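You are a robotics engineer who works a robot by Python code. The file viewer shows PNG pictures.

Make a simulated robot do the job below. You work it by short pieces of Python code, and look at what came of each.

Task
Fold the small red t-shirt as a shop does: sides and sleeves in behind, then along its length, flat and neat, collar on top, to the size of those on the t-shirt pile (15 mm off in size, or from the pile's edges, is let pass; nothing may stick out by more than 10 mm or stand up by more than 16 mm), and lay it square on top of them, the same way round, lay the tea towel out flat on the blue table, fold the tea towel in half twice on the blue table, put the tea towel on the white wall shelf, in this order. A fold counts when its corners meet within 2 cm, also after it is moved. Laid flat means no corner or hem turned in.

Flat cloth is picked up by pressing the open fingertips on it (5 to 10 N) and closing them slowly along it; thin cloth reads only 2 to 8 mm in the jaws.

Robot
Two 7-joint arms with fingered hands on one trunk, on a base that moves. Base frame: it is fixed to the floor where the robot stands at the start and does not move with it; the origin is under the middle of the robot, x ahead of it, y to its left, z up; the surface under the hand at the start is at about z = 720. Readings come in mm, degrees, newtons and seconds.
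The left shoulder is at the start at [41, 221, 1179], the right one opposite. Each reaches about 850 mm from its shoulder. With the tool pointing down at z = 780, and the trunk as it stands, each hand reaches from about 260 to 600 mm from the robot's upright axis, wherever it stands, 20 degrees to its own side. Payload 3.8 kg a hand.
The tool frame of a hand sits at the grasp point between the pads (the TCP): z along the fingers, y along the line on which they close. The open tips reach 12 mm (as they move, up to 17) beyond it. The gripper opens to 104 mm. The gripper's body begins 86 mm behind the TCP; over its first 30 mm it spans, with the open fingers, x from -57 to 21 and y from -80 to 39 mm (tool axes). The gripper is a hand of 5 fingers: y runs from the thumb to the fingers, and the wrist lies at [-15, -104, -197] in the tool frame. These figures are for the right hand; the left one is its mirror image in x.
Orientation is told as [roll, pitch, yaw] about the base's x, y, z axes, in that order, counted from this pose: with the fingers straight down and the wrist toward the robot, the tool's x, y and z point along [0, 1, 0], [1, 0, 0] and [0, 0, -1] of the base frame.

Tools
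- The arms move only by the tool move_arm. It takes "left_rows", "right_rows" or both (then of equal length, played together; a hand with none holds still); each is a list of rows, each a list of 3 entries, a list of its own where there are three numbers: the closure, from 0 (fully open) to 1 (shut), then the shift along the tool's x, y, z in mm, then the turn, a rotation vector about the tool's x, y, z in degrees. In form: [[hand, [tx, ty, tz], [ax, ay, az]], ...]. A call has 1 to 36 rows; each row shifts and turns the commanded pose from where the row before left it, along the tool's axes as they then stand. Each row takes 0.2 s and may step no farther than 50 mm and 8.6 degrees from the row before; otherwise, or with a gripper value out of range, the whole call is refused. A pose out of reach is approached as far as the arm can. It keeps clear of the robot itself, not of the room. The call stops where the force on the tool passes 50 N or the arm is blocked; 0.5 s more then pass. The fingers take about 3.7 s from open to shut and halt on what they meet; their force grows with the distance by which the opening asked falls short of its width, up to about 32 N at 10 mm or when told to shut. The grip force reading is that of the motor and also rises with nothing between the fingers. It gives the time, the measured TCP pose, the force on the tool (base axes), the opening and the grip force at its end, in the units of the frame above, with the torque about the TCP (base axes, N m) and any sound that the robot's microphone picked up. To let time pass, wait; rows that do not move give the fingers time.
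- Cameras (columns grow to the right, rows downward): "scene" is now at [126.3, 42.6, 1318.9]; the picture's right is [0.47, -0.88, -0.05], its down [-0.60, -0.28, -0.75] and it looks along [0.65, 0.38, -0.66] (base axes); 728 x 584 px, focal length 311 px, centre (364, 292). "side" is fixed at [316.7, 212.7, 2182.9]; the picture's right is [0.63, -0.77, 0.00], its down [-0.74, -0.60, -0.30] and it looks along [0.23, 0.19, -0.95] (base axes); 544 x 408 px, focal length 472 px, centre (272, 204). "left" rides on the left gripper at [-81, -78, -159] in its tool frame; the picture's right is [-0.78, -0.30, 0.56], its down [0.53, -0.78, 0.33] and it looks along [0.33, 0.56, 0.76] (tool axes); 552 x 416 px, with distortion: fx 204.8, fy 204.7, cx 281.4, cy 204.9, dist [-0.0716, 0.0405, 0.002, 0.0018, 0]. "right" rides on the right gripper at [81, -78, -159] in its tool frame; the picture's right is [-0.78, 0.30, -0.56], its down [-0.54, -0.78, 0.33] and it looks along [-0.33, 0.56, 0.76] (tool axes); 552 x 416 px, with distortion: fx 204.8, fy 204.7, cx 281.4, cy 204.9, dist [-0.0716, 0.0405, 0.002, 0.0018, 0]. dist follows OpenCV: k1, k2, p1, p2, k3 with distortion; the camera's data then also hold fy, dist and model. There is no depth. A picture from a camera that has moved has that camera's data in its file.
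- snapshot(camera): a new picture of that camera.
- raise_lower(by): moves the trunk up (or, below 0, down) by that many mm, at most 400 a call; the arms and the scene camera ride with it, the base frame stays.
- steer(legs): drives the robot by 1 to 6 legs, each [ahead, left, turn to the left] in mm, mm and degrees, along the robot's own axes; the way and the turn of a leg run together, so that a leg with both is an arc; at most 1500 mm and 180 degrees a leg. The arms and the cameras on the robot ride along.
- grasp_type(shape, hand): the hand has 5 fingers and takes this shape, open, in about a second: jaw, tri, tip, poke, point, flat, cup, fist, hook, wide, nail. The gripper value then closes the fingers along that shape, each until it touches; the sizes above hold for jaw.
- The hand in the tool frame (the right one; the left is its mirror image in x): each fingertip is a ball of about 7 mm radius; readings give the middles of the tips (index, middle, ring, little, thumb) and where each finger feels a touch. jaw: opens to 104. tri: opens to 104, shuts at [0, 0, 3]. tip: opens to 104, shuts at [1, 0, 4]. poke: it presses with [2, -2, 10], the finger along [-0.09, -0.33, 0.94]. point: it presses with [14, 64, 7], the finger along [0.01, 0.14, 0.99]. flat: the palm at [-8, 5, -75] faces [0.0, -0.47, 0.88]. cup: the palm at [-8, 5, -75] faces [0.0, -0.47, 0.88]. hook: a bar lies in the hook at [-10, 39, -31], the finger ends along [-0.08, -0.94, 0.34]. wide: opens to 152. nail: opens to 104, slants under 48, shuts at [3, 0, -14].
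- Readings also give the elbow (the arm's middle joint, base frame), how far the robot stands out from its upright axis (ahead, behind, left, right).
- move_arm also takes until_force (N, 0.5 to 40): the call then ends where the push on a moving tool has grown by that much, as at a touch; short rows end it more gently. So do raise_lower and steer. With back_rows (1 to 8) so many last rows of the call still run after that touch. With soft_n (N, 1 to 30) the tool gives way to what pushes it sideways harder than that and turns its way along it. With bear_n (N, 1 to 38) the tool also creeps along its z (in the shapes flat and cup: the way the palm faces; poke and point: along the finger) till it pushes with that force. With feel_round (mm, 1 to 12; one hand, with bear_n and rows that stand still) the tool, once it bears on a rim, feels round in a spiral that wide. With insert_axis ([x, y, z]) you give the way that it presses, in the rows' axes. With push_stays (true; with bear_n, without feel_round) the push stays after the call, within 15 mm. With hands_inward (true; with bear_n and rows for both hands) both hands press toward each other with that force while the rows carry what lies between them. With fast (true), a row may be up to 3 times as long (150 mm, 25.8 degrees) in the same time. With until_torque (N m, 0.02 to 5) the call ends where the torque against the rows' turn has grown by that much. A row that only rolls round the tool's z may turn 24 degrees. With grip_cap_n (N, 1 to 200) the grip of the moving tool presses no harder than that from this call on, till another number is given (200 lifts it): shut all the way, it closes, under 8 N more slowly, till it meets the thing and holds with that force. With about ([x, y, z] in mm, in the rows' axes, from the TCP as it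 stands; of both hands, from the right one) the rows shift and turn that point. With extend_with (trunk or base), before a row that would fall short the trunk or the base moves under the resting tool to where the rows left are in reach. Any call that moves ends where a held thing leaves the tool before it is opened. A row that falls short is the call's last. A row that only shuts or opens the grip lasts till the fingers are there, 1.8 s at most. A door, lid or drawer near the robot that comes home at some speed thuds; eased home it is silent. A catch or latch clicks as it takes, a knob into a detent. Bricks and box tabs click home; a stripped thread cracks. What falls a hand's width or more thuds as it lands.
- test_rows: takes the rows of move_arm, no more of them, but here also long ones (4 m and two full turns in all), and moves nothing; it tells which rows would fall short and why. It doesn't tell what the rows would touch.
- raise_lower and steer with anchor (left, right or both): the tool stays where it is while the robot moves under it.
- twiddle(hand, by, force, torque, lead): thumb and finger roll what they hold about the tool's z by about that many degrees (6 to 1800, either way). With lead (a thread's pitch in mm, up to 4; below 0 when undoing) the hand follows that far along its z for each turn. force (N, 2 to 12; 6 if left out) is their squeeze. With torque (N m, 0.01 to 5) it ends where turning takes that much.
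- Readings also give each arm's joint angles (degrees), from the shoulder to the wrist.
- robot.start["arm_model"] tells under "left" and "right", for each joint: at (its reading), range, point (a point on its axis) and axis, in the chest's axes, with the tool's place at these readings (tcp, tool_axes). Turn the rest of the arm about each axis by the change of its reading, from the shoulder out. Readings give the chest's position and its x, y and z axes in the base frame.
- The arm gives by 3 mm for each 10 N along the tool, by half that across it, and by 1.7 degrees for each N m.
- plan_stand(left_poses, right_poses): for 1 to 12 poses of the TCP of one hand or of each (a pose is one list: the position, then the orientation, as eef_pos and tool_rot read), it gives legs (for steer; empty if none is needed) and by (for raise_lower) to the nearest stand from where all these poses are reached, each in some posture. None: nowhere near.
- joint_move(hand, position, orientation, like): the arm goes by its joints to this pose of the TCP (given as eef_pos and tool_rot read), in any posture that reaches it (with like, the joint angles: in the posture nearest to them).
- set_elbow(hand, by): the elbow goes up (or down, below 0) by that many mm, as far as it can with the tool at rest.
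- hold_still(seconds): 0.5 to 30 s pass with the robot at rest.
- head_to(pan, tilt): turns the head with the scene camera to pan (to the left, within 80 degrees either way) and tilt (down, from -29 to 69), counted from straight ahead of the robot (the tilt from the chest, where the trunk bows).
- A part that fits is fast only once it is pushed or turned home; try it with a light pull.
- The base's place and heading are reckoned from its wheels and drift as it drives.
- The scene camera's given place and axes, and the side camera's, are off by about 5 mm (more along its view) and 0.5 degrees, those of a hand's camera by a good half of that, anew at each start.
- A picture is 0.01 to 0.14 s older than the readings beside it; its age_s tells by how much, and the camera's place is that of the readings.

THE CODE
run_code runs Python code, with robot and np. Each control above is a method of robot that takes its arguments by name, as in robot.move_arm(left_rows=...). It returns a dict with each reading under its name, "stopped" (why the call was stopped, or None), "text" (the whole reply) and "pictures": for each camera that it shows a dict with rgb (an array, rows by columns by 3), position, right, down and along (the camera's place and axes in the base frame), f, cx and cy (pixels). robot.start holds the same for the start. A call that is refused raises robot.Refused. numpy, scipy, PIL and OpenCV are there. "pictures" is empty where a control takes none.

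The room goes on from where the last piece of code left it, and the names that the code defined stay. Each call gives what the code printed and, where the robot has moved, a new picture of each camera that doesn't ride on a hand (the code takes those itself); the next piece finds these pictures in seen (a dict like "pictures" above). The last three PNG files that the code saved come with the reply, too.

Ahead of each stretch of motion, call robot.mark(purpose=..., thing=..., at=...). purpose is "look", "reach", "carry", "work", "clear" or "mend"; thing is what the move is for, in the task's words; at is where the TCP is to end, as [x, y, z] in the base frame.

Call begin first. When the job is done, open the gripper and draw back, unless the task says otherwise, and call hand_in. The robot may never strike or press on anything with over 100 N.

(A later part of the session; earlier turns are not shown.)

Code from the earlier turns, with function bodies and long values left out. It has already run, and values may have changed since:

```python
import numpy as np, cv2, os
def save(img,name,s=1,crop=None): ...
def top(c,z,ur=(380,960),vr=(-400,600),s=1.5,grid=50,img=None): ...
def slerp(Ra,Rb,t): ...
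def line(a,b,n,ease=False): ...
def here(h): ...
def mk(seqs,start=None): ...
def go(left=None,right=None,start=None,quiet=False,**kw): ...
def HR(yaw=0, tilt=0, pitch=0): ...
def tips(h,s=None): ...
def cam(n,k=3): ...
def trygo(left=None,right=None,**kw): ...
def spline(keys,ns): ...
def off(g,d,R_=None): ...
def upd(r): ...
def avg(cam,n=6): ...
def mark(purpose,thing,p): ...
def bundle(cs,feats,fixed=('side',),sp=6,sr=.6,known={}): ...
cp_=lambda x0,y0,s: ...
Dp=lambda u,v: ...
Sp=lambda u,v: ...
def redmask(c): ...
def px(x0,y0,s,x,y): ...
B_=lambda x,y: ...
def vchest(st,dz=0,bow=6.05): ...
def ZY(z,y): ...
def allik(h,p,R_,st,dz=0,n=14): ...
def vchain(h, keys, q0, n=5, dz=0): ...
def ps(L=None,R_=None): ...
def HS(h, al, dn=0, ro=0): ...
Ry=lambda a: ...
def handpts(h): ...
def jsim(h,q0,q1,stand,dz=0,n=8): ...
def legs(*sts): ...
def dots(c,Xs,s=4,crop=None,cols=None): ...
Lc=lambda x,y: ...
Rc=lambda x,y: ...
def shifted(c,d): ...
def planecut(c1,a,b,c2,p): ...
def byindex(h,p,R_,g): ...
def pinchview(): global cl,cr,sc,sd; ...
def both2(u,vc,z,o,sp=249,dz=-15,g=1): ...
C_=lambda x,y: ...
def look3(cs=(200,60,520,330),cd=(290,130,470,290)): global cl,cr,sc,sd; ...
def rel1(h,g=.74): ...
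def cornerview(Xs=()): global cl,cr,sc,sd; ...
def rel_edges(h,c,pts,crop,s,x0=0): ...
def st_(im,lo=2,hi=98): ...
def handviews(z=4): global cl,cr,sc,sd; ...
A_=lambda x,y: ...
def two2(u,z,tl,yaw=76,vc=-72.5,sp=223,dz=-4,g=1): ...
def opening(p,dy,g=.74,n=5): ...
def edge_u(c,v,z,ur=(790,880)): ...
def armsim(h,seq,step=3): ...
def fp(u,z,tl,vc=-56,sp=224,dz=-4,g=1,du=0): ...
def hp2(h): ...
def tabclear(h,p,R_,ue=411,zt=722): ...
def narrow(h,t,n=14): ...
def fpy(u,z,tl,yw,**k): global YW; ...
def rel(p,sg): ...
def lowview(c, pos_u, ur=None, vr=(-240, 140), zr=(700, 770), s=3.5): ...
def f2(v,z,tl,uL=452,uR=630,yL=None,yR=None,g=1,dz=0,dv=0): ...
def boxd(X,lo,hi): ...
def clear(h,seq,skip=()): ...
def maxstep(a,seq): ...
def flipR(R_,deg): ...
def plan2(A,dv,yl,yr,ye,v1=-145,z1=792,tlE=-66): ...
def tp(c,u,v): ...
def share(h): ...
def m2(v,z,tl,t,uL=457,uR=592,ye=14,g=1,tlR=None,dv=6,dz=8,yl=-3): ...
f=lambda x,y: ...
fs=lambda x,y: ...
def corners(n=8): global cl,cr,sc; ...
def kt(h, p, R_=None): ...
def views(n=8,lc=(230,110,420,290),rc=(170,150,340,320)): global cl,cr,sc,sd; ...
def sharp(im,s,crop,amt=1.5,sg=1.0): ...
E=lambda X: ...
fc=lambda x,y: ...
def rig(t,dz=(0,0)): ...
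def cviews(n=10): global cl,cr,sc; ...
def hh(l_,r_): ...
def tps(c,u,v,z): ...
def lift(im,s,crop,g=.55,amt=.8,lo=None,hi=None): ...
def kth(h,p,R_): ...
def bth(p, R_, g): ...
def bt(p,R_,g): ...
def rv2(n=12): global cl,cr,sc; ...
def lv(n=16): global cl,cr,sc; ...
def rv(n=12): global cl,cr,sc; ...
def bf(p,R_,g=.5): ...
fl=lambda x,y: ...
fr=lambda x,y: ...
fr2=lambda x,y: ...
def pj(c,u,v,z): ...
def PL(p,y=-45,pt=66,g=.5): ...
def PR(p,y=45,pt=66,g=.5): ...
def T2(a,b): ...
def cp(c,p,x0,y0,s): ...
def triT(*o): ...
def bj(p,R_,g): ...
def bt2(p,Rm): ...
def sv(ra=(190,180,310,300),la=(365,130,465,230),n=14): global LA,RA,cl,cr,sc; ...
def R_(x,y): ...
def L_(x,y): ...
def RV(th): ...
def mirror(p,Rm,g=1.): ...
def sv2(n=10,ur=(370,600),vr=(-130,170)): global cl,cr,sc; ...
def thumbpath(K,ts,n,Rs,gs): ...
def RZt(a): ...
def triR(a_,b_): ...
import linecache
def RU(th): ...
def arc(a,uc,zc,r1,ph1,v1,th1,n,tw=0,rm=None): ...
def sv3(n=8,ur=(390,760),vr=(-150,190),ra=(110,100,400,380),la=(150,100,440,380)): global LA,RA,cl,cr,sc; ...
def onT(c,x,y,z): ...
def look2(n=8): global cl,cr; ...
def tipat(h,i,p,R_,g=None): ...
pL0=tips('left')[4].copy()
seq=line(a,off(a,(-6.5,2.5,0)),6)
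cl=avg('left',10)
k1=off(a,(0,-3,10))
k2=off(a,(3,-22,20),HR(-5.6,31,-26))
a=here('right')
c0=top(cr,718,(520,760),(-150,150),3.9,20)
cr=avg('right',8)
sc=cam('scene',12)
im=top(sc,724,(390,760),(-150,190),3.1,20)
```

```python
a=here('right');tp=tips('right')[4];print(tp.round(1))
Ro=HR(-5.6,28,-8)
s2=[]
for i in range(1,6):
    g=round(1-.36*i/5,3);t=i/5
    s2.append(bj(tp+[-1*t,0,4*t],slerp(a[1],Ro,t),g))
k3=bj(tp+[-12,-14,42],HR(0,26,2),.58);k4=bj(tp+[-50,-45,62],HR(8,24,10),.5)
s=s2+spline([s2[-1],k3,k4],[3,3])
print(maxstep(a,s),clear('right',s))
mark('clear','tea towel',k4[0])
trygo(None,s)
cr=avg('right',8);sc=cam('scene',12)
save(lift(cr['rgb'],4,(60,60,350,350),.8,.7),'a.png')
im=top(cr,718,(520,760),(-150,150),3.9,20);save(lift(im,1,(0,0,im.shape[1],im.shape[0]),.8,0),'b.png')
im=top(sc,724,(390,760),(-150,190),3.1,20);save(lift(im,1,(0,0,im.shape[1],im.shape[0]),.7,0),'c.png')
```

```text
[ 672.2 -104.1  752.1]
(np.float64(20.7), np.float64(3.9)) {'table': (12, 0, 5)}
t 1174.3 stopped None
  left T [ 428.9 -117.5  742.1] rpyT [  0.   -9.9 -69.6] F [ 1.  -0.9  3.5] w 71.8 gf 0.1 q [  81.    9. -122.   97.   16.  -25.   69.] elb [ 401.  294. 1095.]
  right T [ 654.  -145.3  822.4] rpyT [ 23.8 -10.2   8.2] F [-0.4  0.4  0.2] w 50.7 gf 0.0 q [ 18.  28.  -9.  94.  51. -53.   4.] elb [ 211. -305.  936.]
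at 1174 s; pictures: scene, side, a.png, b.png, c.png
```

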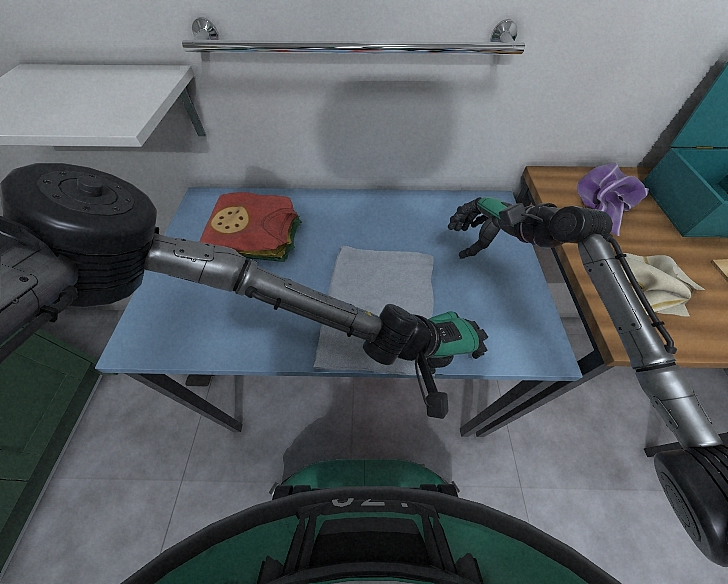

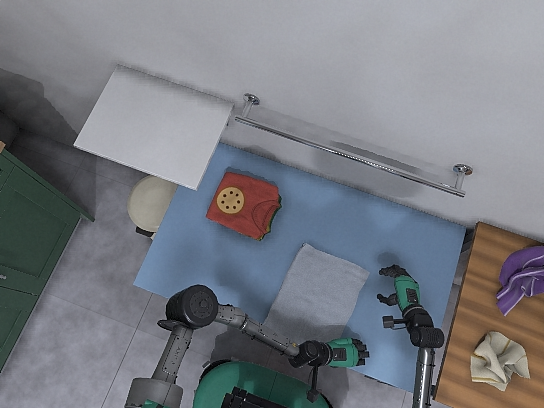

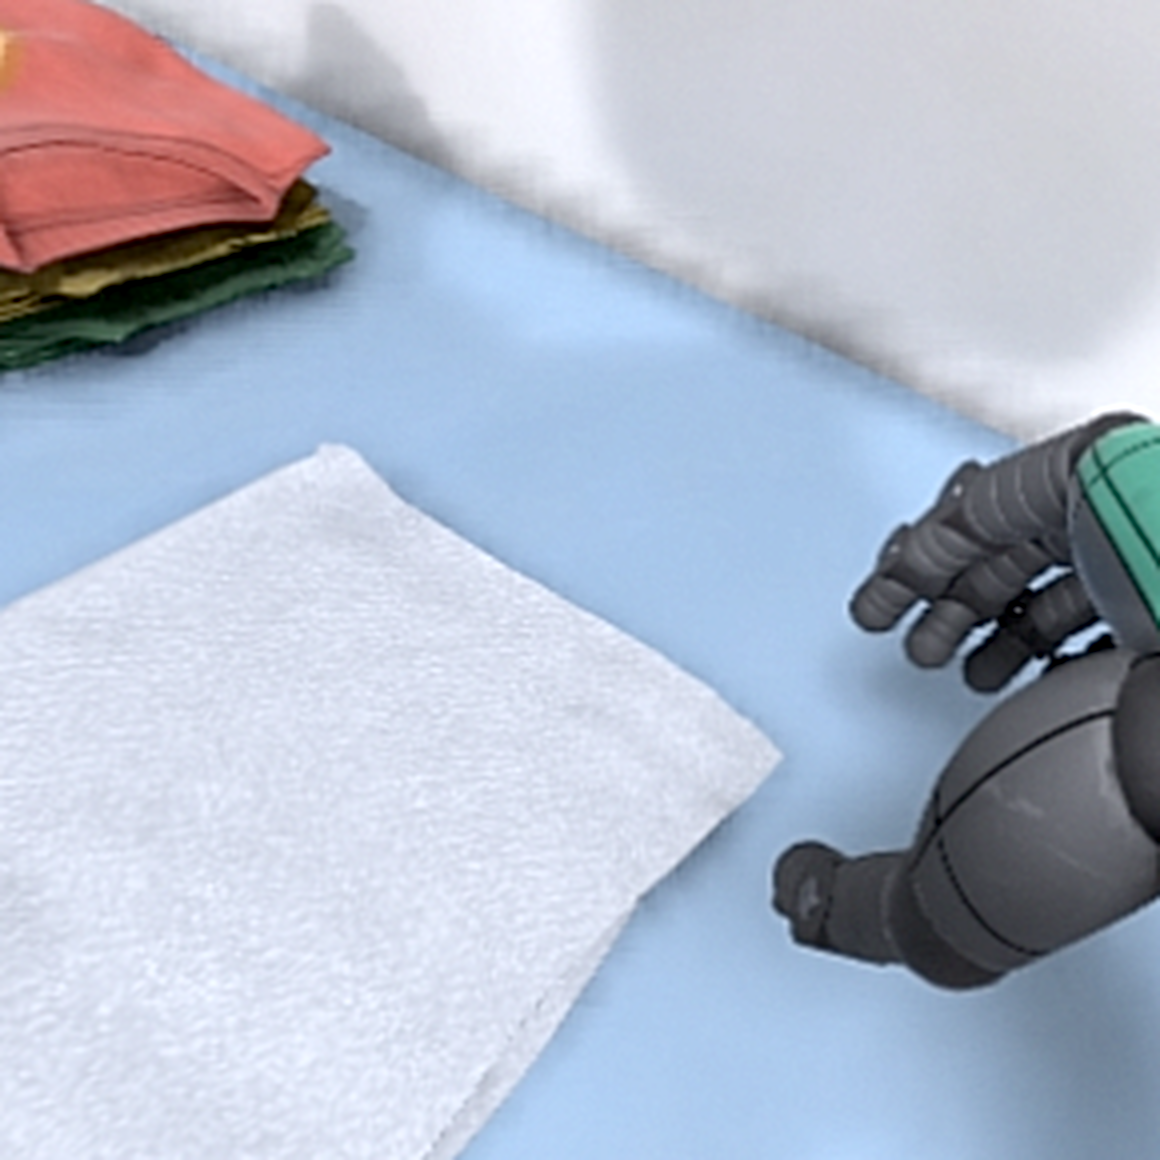

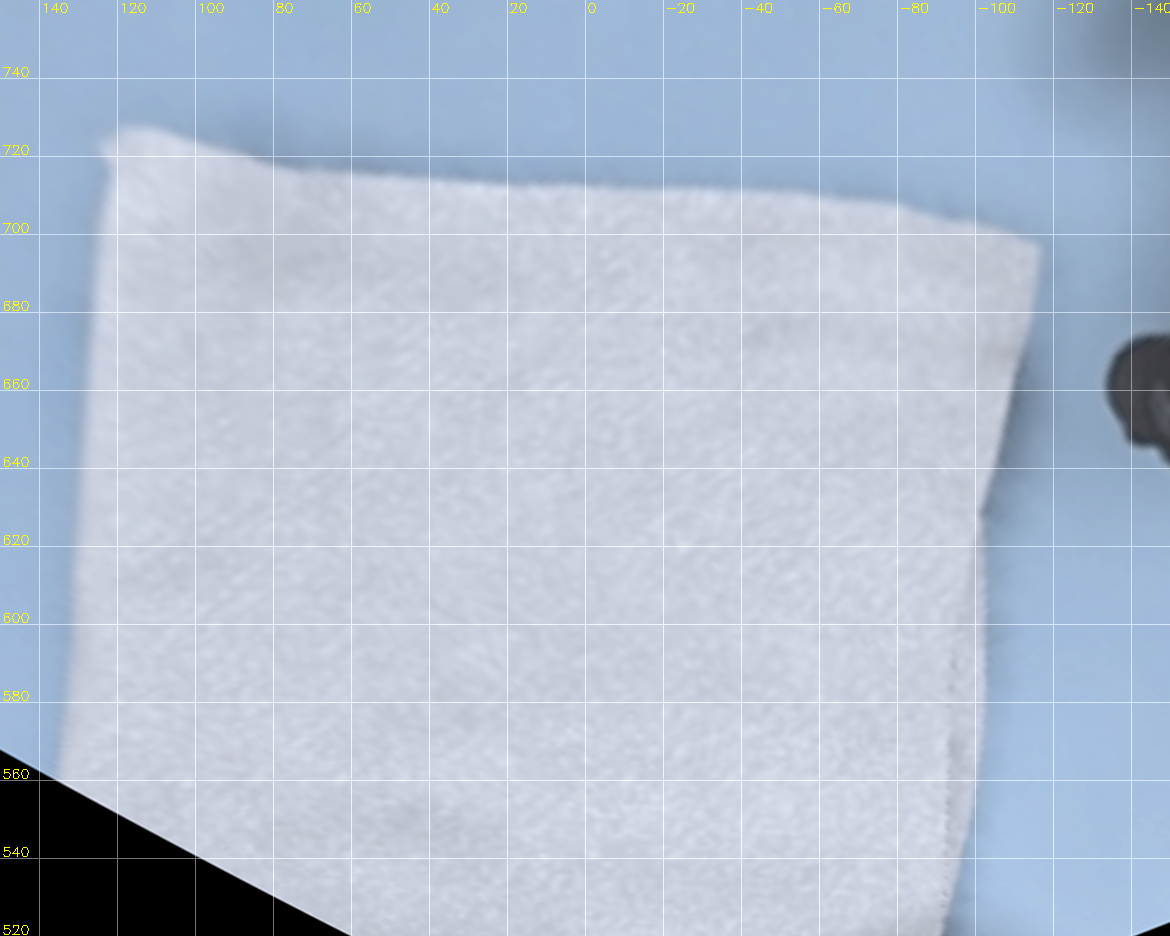

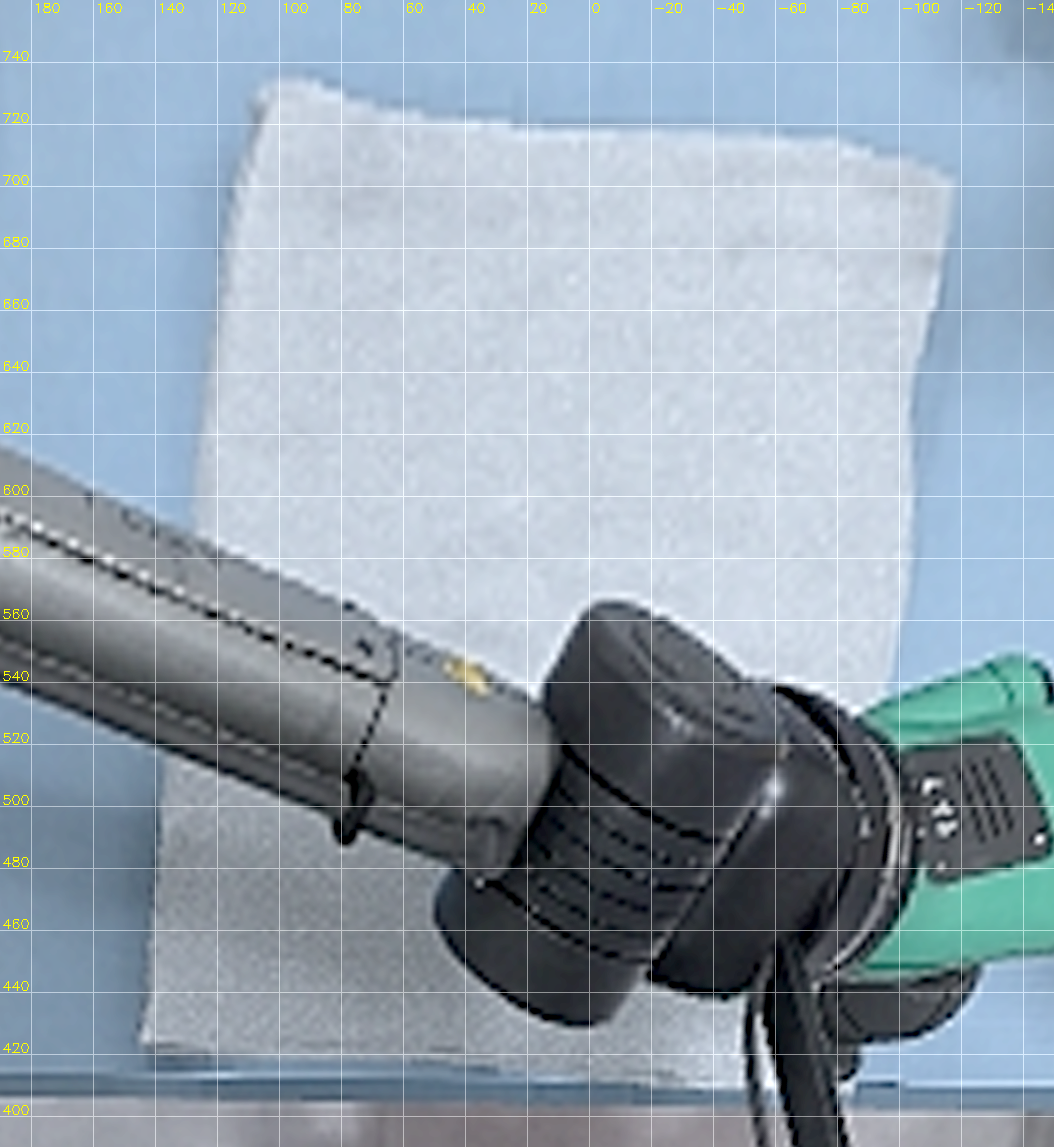

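```python
ks=sorted([k for k in linecache.cache if k.startswith('code') and k[4:].isdigit()],key=lambda k:int(k[4:]))
print(len(ks),ks[-1])
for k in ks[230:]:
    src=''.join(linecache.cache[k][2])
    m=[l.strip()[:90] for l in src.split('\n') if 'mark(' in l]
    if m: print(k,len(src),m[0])
```

```text
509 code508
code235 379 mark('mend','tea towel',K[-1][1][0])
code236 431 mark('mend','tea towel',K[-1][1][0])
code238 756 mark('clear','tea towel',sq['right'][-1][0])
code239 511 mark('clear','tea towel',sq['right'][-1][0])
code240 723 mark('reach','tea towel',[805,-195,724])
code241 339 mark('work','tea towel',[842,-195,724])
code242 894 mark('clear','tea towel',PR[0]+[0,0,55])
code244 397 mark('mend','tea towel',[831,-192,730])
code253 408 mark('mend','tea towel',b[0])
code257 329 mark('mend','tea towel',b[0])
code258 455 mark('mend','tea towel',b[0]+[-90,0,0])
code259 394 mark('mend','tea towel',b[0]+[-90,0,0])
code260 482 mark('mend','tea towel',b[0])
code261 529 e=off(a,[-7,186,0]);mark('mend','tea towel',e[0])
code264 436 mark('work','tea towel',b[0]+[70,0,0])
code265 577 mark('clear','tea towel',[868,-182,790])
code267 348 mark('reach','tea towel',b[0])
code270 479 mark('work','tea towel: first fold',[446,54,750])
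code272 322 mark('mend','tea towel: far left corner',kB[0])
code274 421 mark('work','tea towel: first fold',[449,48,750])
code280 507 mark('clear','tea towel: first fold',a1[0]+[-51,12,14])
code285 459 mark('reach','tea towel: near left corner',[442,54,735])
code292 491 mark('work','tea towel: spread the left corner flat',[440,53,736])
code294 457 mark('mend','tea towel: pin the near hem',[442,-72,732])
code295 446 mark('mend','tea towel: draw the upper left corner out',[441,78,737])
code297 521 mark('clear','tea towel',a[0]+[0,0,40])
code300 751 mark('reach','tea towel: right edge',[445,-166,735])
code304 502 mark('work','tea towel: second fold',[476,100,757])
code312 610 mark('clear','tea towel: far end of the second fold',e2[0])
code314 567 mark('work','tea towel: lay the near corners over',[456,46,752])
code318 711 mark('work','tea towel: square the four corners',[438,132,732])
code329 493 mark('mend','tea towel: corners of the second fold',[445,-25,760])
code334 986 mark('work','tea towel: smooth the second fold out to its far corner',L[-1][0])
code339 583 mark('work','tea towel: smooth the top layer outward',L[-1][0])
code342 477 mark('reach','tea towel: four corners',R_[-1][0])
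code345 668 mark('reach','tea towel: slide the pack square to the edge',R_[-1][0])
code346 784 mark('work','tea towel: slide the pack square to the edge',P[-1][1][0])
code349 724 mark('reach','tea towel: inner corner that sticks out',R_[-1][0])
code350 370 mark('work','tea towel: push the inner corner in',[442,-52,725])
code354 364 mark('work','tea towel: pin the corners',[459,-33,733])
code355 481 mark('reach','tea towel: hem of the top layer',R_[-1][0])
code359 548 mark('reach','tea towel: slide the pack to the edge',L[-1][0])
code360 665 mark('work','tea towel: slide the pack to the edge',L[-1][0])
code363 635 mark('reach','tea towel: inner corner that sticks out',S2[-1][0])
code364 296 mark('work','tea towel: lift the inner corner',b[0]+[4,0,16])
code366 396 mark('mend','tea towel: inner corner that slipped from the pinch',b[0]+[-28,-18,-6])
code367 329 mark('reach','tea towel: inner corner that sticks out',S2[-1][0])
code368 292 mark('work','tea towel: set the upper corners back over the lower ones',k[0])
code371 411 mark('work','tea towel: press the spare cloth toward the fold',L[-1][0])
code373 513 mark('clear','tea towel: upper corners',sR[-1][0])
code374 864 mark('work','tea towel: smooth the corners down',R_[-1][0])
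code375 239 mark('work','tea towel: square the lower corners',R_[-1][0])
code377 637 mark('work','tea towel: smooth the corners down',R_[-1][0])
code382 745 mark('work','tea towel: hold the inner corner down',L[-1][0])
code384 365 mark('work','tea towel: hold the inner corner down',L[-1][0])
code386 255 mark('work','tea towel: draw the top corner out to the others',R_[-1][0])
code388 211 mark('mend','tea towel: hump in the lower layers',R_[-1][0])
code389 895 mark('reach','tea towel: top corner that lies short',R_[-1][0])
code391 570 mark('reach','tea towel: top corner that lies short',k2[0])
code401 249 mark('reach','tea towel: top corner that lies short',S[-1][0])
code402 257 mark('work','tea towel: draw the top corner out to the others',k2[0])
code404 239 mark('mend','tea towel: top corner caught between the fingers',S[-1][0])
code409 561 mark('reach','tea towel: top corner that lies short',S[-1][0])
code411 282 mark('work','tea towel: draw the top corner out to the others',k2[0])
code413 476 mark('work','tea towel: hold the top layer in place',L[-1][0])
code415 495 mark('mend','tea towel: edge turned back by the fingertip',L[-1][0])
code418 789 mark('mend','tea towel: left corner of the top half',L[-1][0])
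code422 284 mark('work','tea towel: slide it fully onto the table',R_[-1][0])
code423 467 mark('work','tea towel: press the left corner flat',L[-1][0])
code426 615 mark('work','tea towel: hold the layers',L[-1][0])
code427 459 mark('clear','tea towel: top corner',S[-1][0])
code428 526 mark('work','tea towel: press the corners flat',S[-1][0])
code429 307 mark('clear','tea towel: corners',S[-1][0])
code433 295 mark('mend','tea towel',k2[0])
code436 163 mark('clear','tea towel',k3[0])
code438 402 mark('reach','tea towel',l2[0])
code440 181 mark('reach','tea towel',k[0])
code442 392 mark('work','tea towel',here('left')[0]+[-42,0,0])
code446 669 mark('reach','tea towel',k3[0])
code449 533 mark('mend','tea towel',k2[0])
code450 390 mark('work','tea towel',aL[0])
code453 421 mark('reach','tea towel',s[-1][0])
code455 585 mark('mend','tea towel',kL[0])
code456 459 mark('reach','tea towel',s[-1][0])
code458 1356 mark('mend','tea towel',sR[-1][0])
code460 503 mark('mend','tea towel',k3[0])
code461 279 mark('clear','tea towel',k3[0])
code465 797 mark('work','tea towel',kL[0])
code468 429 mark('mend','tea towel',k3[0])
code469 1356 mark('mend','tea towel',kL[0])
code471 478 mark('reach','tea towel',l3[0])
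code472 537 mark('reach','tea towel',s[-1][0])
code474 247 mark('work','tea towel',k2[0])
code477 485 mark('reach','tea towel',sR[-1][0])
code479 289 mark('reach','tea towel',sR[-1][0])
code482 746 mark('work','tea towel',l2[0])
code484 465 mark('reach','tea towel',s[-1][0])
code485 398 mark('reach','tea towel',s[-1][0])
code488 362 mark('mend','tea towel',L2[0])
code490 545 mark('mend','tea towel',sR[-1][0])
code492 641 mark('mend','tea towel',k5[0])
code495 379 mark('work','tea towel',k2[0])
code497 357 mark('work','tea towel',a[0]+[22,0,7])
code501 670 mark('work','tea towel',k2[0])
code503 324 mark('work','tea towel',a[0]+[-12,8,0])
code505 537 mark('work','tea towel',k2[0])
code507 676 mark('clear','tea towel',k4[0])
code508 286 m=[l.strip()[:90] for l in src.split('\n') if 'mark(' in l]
at 1174 s; pictures: none, as the robot has not moved
```

```python
aL=here('left');aR=here('right')
RLs=HR(-40,0,18);RRs=HR(35,0,18)
l1=off(aL,(0,0,22));l2=bj((450,40,775),HR(-55,0,14),.42);l3=bj((468,116,756),RLs,.5);l4=bj((470,118,739),RLs,.5)
r2=bj((540,-135,800),HR(22,12,14),.5);r3=bj((456,-58,758),RRs,.5);r4=bj((450,-50,731),RRs,.5)
sL=spline([aL,l1,l2,l3,l4],[2,5,4,3])+[l4]*2
sR=spline([aR,r2,r3,r4],[7,6,3])
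print(maxstep(aL,sL),maxstep(aR,sR))
print(min(np.linalg.norm((p[0]+hp2('left')[:,:3]@p[1].T)[:,None]-(q[0]+hp2('right')[:,:3]@q[1].T)[None],axis=2).min() for p,q in zip(sL,sR)))
mark('reach','tea towel',l4[0])
trygo(sL,sR)
print(tips('left')[4].round(1),tips('right')[4].round(1))
sv3(6,(370,760),(-150,190),(110,130,400,410),(150,130,440,410))
```

```text
(np.float64(35.5), np.float64(3.9)) (np.float64(26.7), np.float64(2.6))
102.15181056231738
t 1177.8 stopped None
  left T [494.3  97.8 749.6] rpyT [ -0.2 -18.3 -40.2] F [ 0.7 -0.9  0.4] w 52.3 gf 0.1 q [  65.   52. -108.  115.  -16.  -31.   86.] elb [ 289.  483. 1070.]
  right T [475.1 -31.8 744.7] rpyT [  0.2 -17.8  34.8] F [-0.6  0.1  0.8] w 50.7 gf 0.1 q [-13.  28. -21. 120.  22. -36.  -6.] elb [  68. -300.  926.]
[470.  118.4 736.6] [449.6 -51.  731.9]
at 1178 s; pictures: scene, side, a.png, b.png, c.png
```

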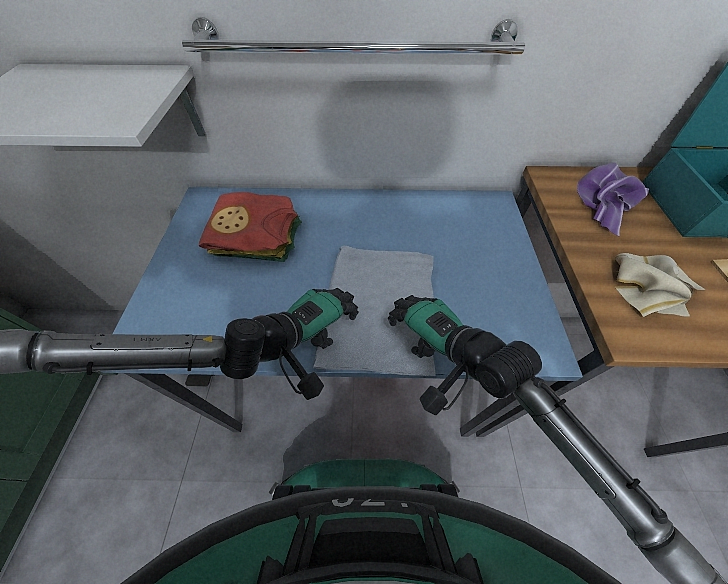

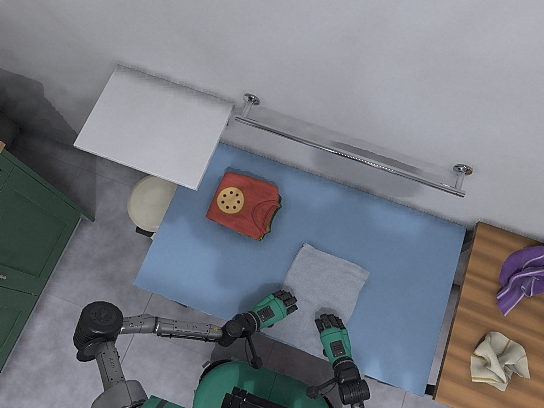

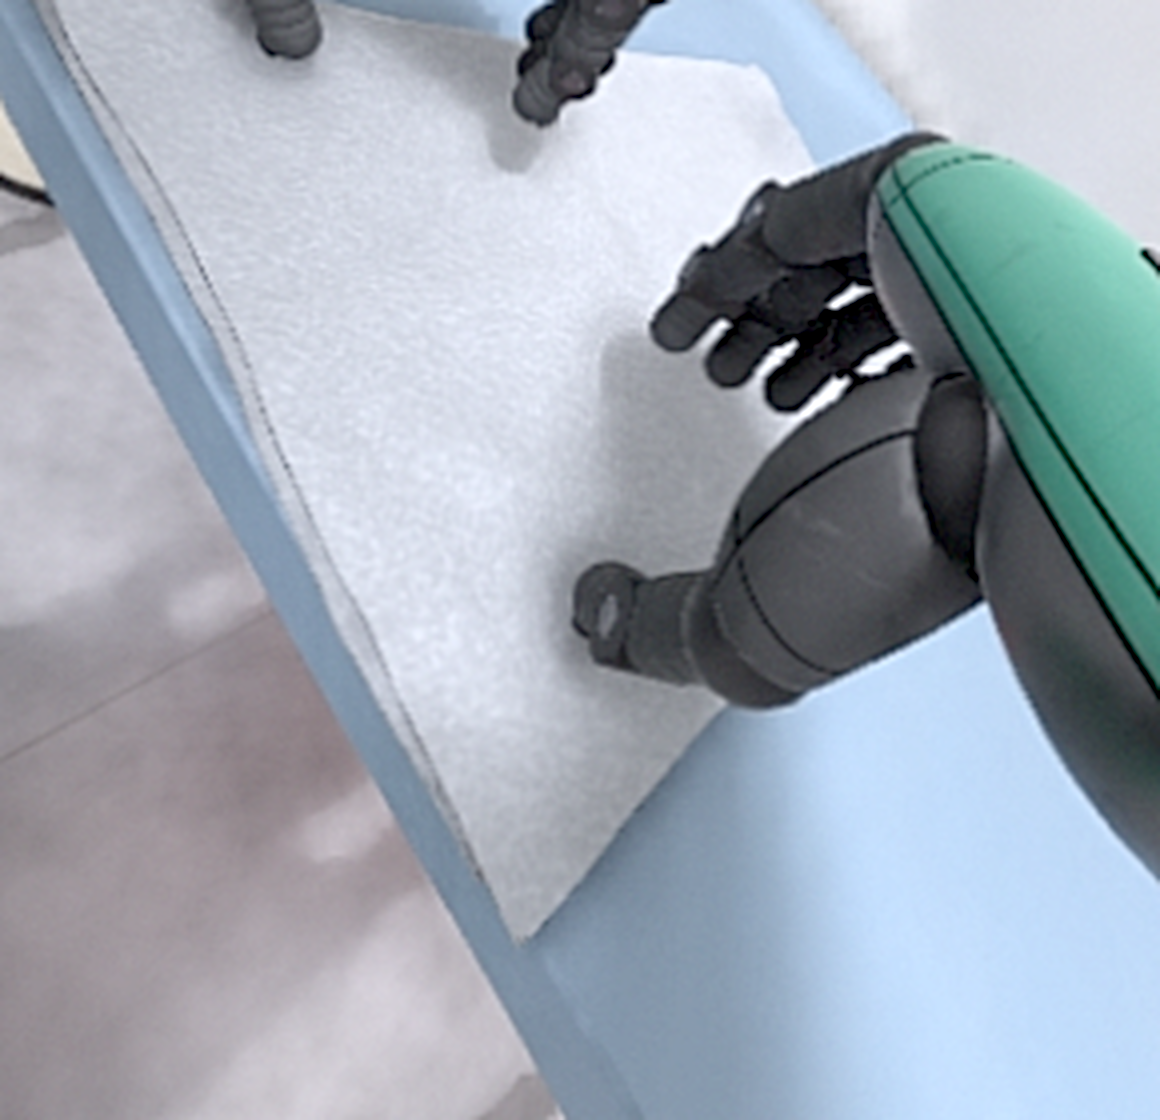

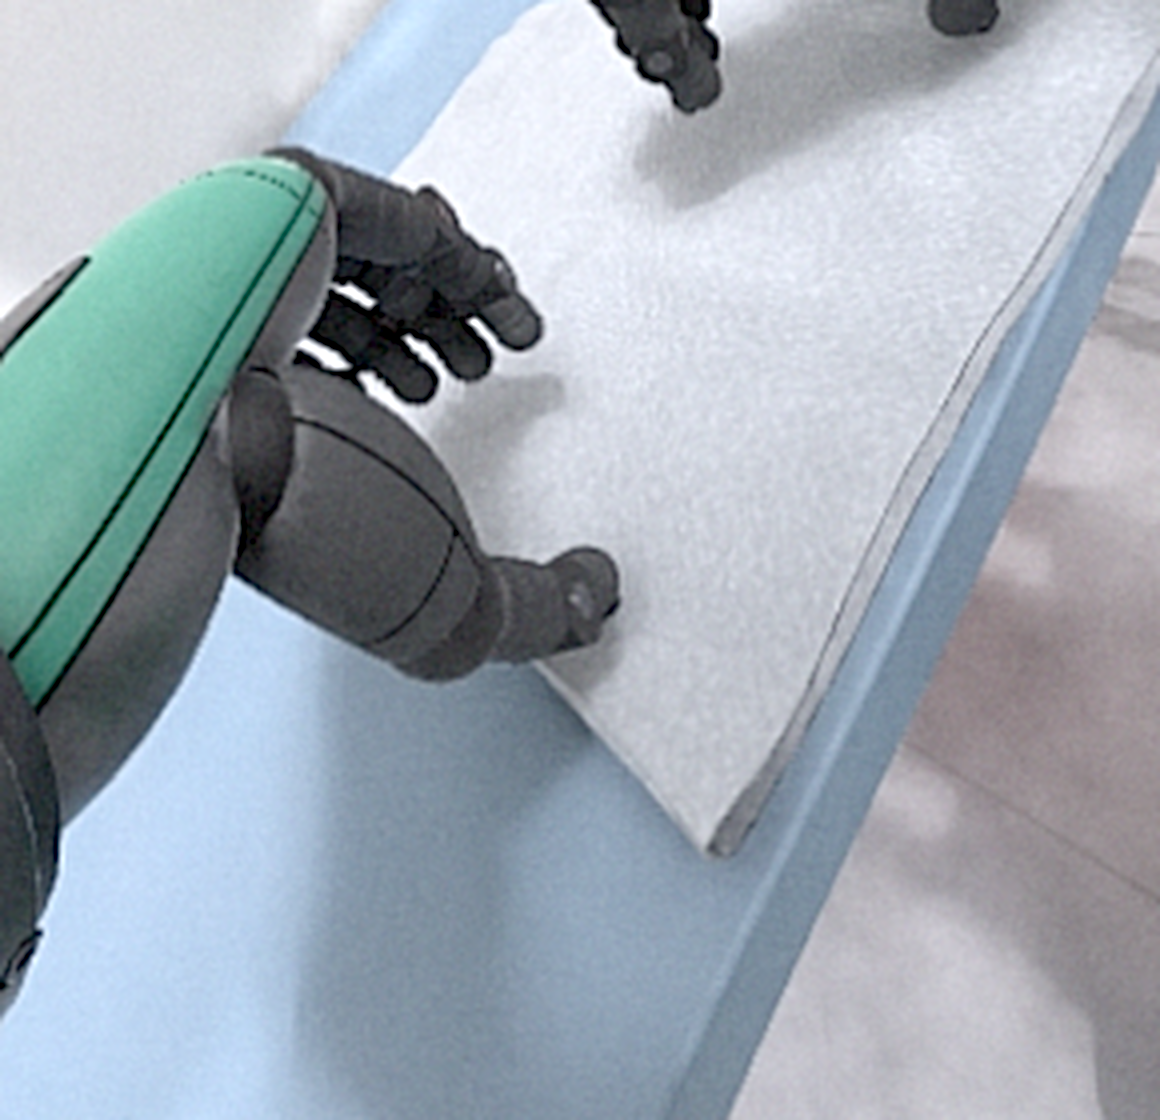

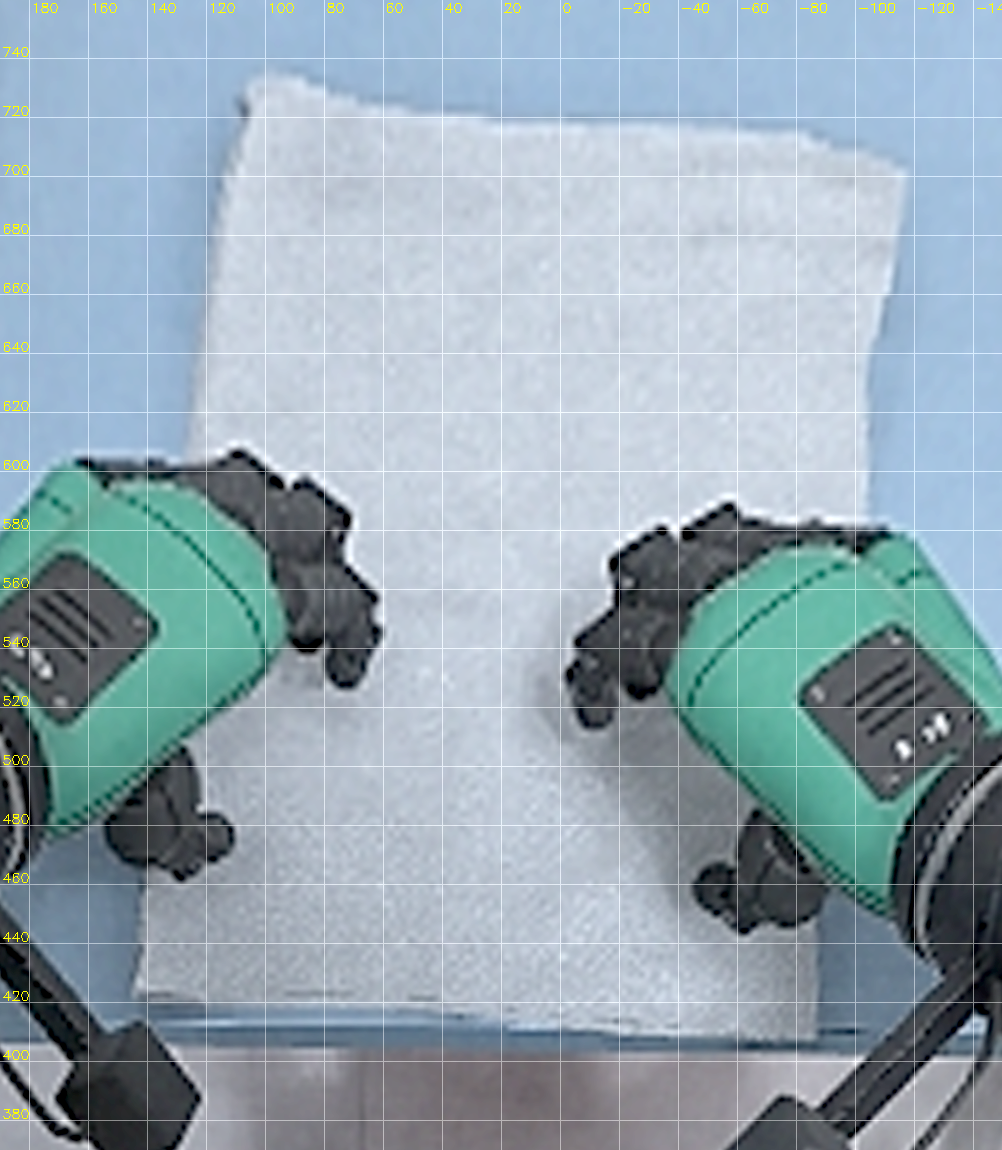

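```python
aL=here('left');aR=here('right')
l1=off(aL,(0,0,-2));r1=off(aR,(0,0,-5))
mark('work','tea towel',aL[0]+[-29,0,-3])
go(line(aL,l1,2)+[l1]*3,line(aR,r1,2)+[r1]*3,bear_n=3)
print(tips('left')[4].round(1),tips('right')[4].round(1))
aL=here('left');aR=here('right')
go(line(aL,off(aL,(-30,0,0)),8,True),line(aR,off(aR,(-20,0,0)),8,True),bear_n=3)
print(tips('left')[4].round(1),tips('right')[4].round(1))
sv3(6,(370,760),(-150,190),(110,130,400,410),(150,130,440,410))
```

```text
t 1179.3 stopped None
  left T [494.7  97.8 746. ] rpyT [ -0.2 -18.2 -40.3] F [ 0.4 -0.3  4.4] w 51.9 gf 0.0 q [  64.   51. -108.  114.  -17.  -31.   86.] elb [ 290.  482. 1068.]
  right T [476.5 -31.3 736.8] rpyT [  0.2 -17.7  34.8] F [-0.8 -0.5  2.9] w 51.1 gf 0.0 q [-13.  28. -22. 118.  22. -35.  -6.] elb [  70. -298.  925.]
[470.5 118.4 733.1] [451.6 -48.3 723.4]
t 1181.4 stopped None
  left T [466.5  96.4 745.3] rpyT [ -0.1 -18.2 -40.4] F [ 2.4 -0.4  7.4] w 51.9 gf 0.0 q [  61.   53. -107.  118.  -20.  -34.   86.] elb [ 277.  487. 1063.]
  right T [456.6 -31.1 736.4] rpyT [  0.3 -17.7  34.8] F [0.5 0.9 4.6] w 51.5 gf 0.0 q [-17.  28. -21. 121.  20. -34.  -6.] elb [  52. -300.  930.]
[443.4 117.3 732.8] [430.8 -48.3 722.9]
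at 1182 s; pictures: scene, side, a.png, b.png, c.png
```

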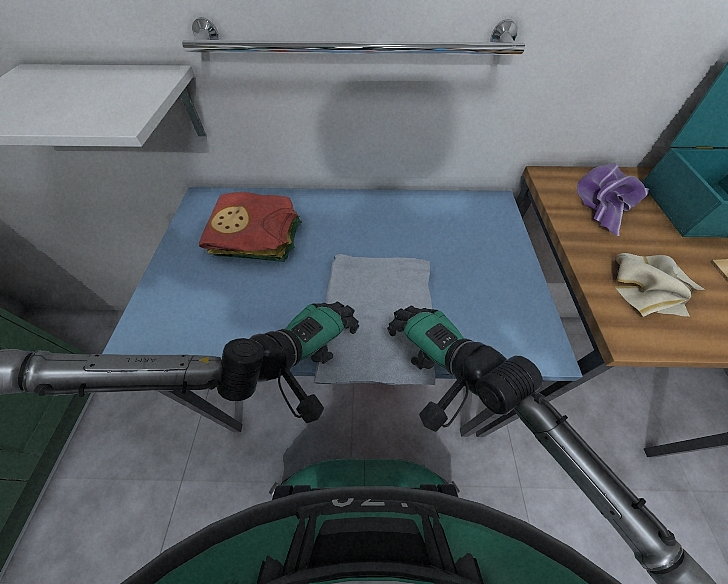

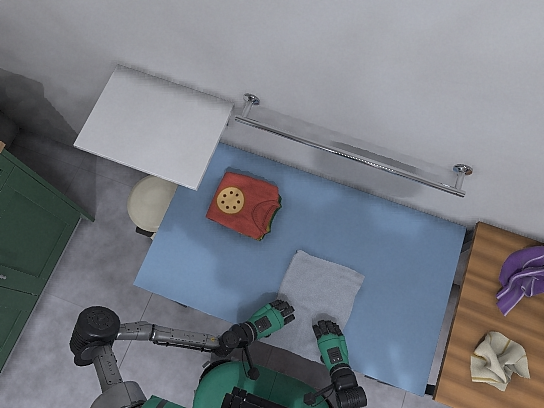

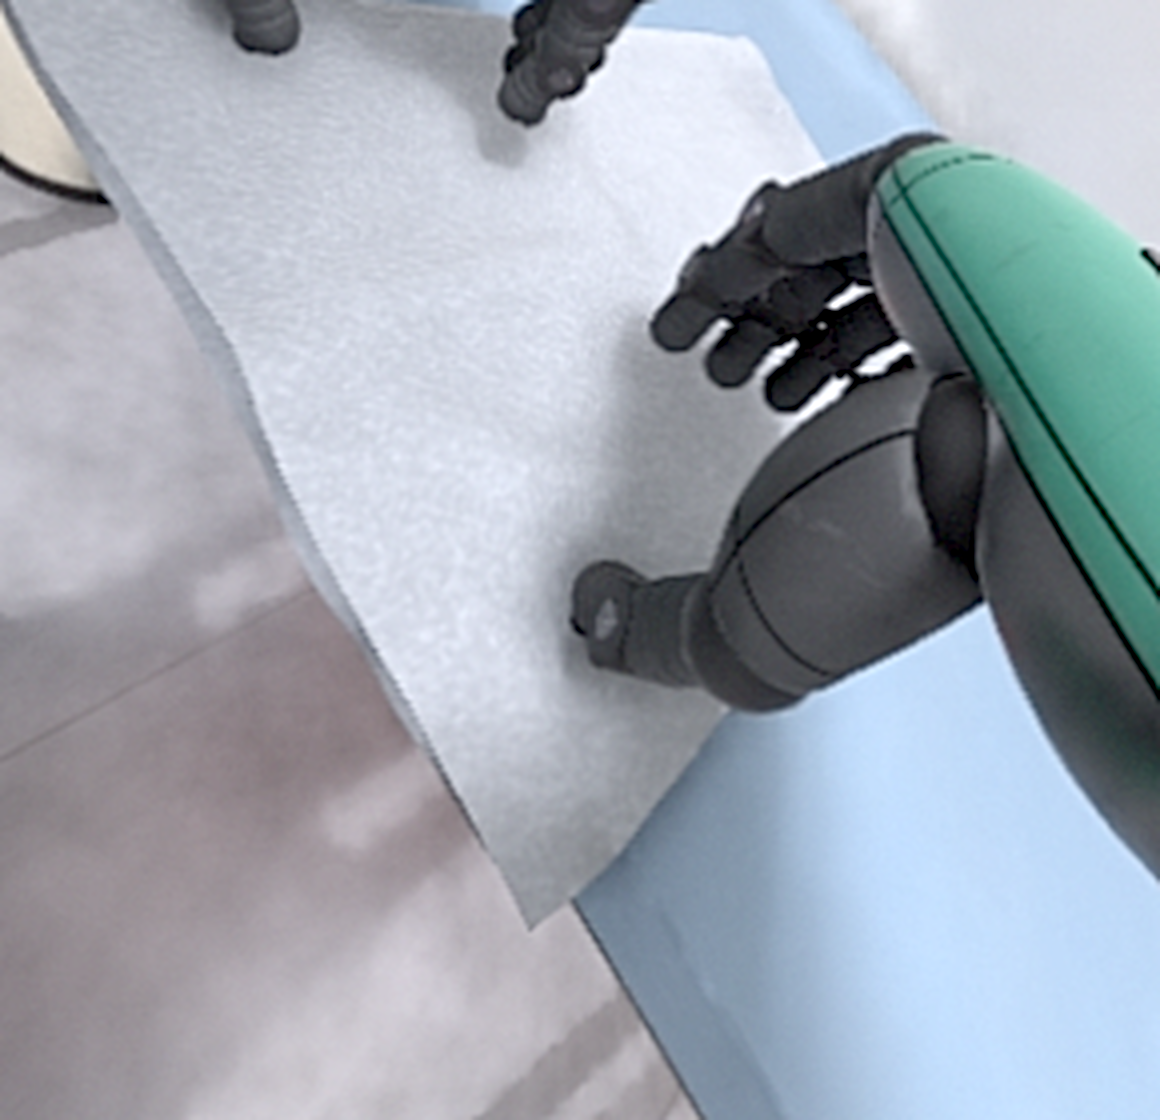

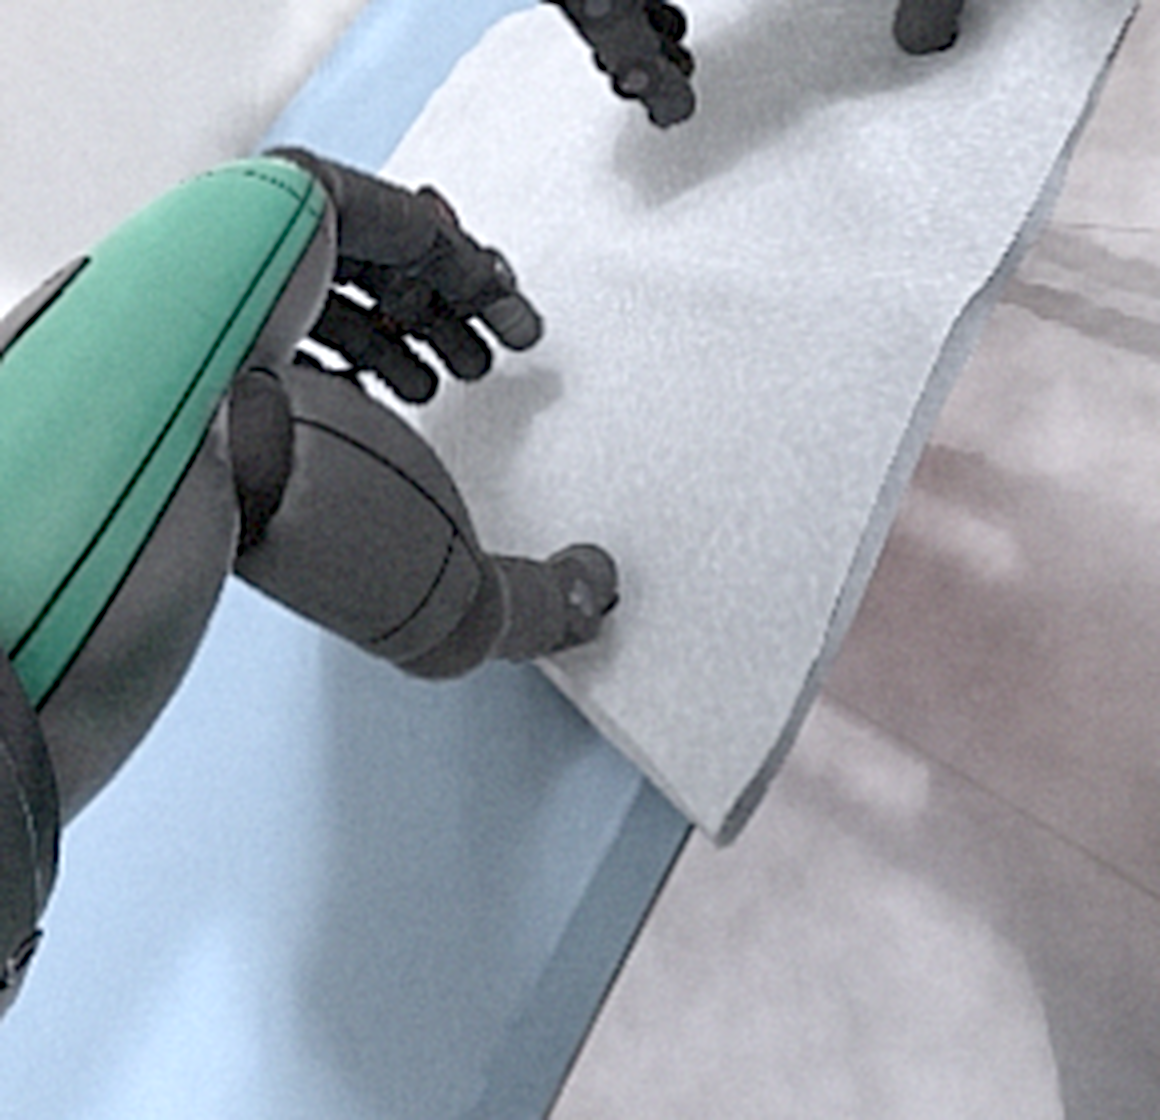

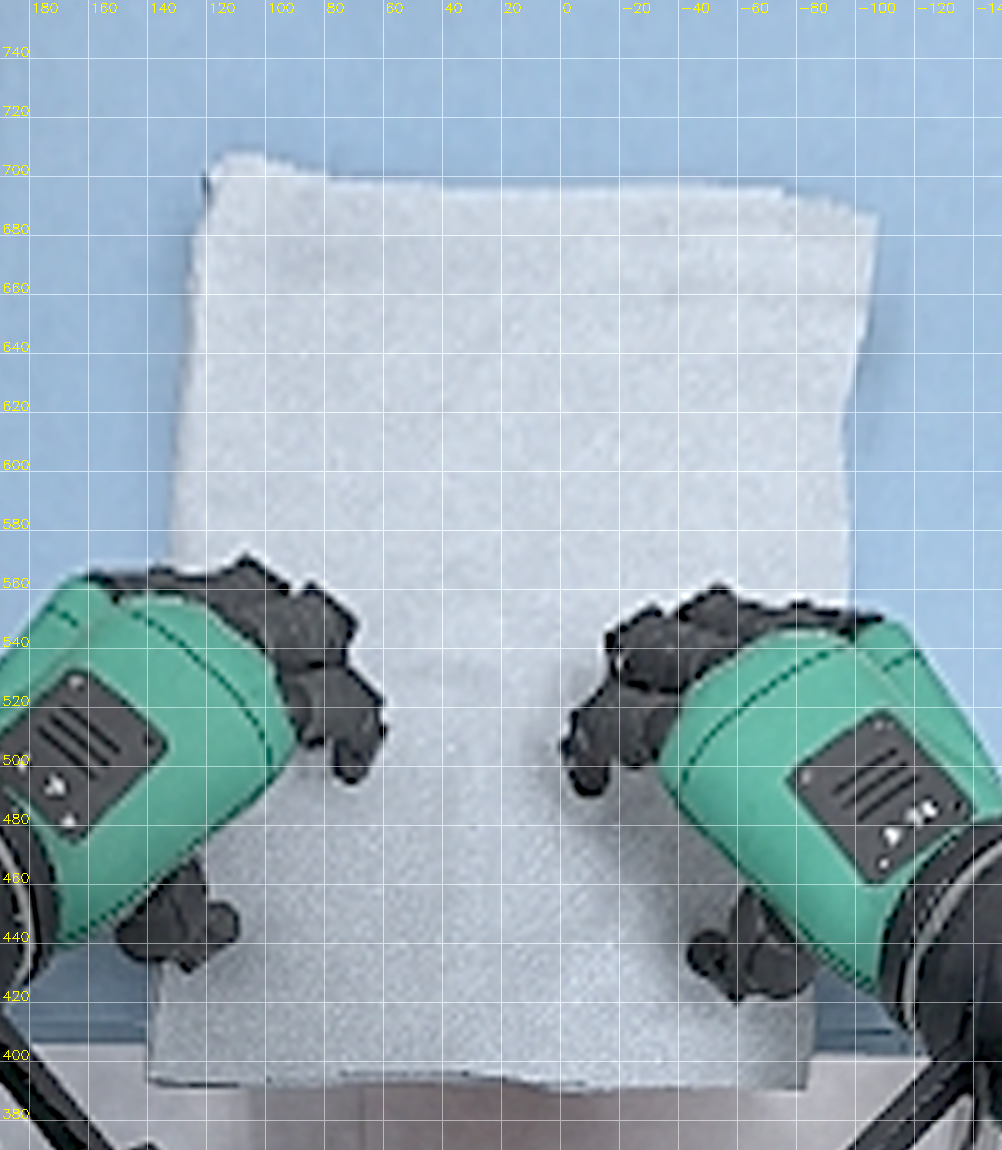

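```python
YL,YR=-50,46
RL0=HR(YL,0,66);RR0=HR(YR,0,66)
def pair(u,z,th,dz=0,vl=122,vr=-53,g=1,du=-6,dzr=-7):
    return (np.array([u,vl,z-dz]),RV(th)@RL0,g),(np.array([u+du,vr,z+dzr-dz]),RV(th)@RR0,g)
def tp(ks):
    sq={h:sum([line(a,b,4) for a,b in zip([here(h)]+[k[i] for k in ks][:-1],[k[i] for k in ks])],[]) for i,h in enumerate(('left','right'))}
    t=robot.test_rows(**mk(sq))['text'];return '\n'.join(l for l in t.split('\n') if 'fingertips' not in l)[:700]
print('pinch',tp([pair(400,770,-0,g=.5),pair(372,735,0,g=.5),pair(408,732,0)]))
for dz in (150,190):
    print(dz,tp([pair(405,745,0),pair(395,745+dz,25,dz),pair(350,1000,35,dz),pair(390,960,38,dz),pair(500,910,42,dz),pair(617,852,45,dz),pair(555,850,35,dz),pair(480,815,15,dz),pair(422,742,0,dz)]))
```

```text
pinch every row is in reach
150 left hand would fall short: row 18, 19, 20, 21, 22, 23, 24, 25, 26, 27, 28, 29, 30, 31, 32, 33, 34, 35, 36 (row 18: joint 7 at its end (1 is at the shoulder); short by 29.0 mm and 1.0 degrees; the last pose is in reach with the trunk moved by -50.0 mm; with extend_with the robot looks for a place from which the rows are in reach)
right hand would fall short: row 36 (row 36: the arm is stretched; short by 12.0 mm and 2.0 degrees; the last pose is in reach with the trunk moved by -50.0 mm; with extend_with the robot looks for a place from which the rows are in reach)
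190 left hand would fall short: row 17, 18, 19, 20, 21, 22, 23, 24, 25, 26, 27, 28, 29, 30, 31, 32, 33, 34, 35, 36 (row 17: joint 7 at its end (1 is at the shoulder); short by 20.0 mm and 1.0 degrees; the last pose is in reach with the trunk moved by -100.0 mm; with extend_with the robot looks for a place from which the rows are in reach)
right hand would fall short: row 34, 35, 36 (row 34: the arm is stretched; short by 5.0 mm and 1.0 degrees; the last pose is in reach with the trunk moved by -100.0 mm; with extend_with the robot looks for a place from which the rows are in reach)
at 1182 s; pictures: scene, side
```

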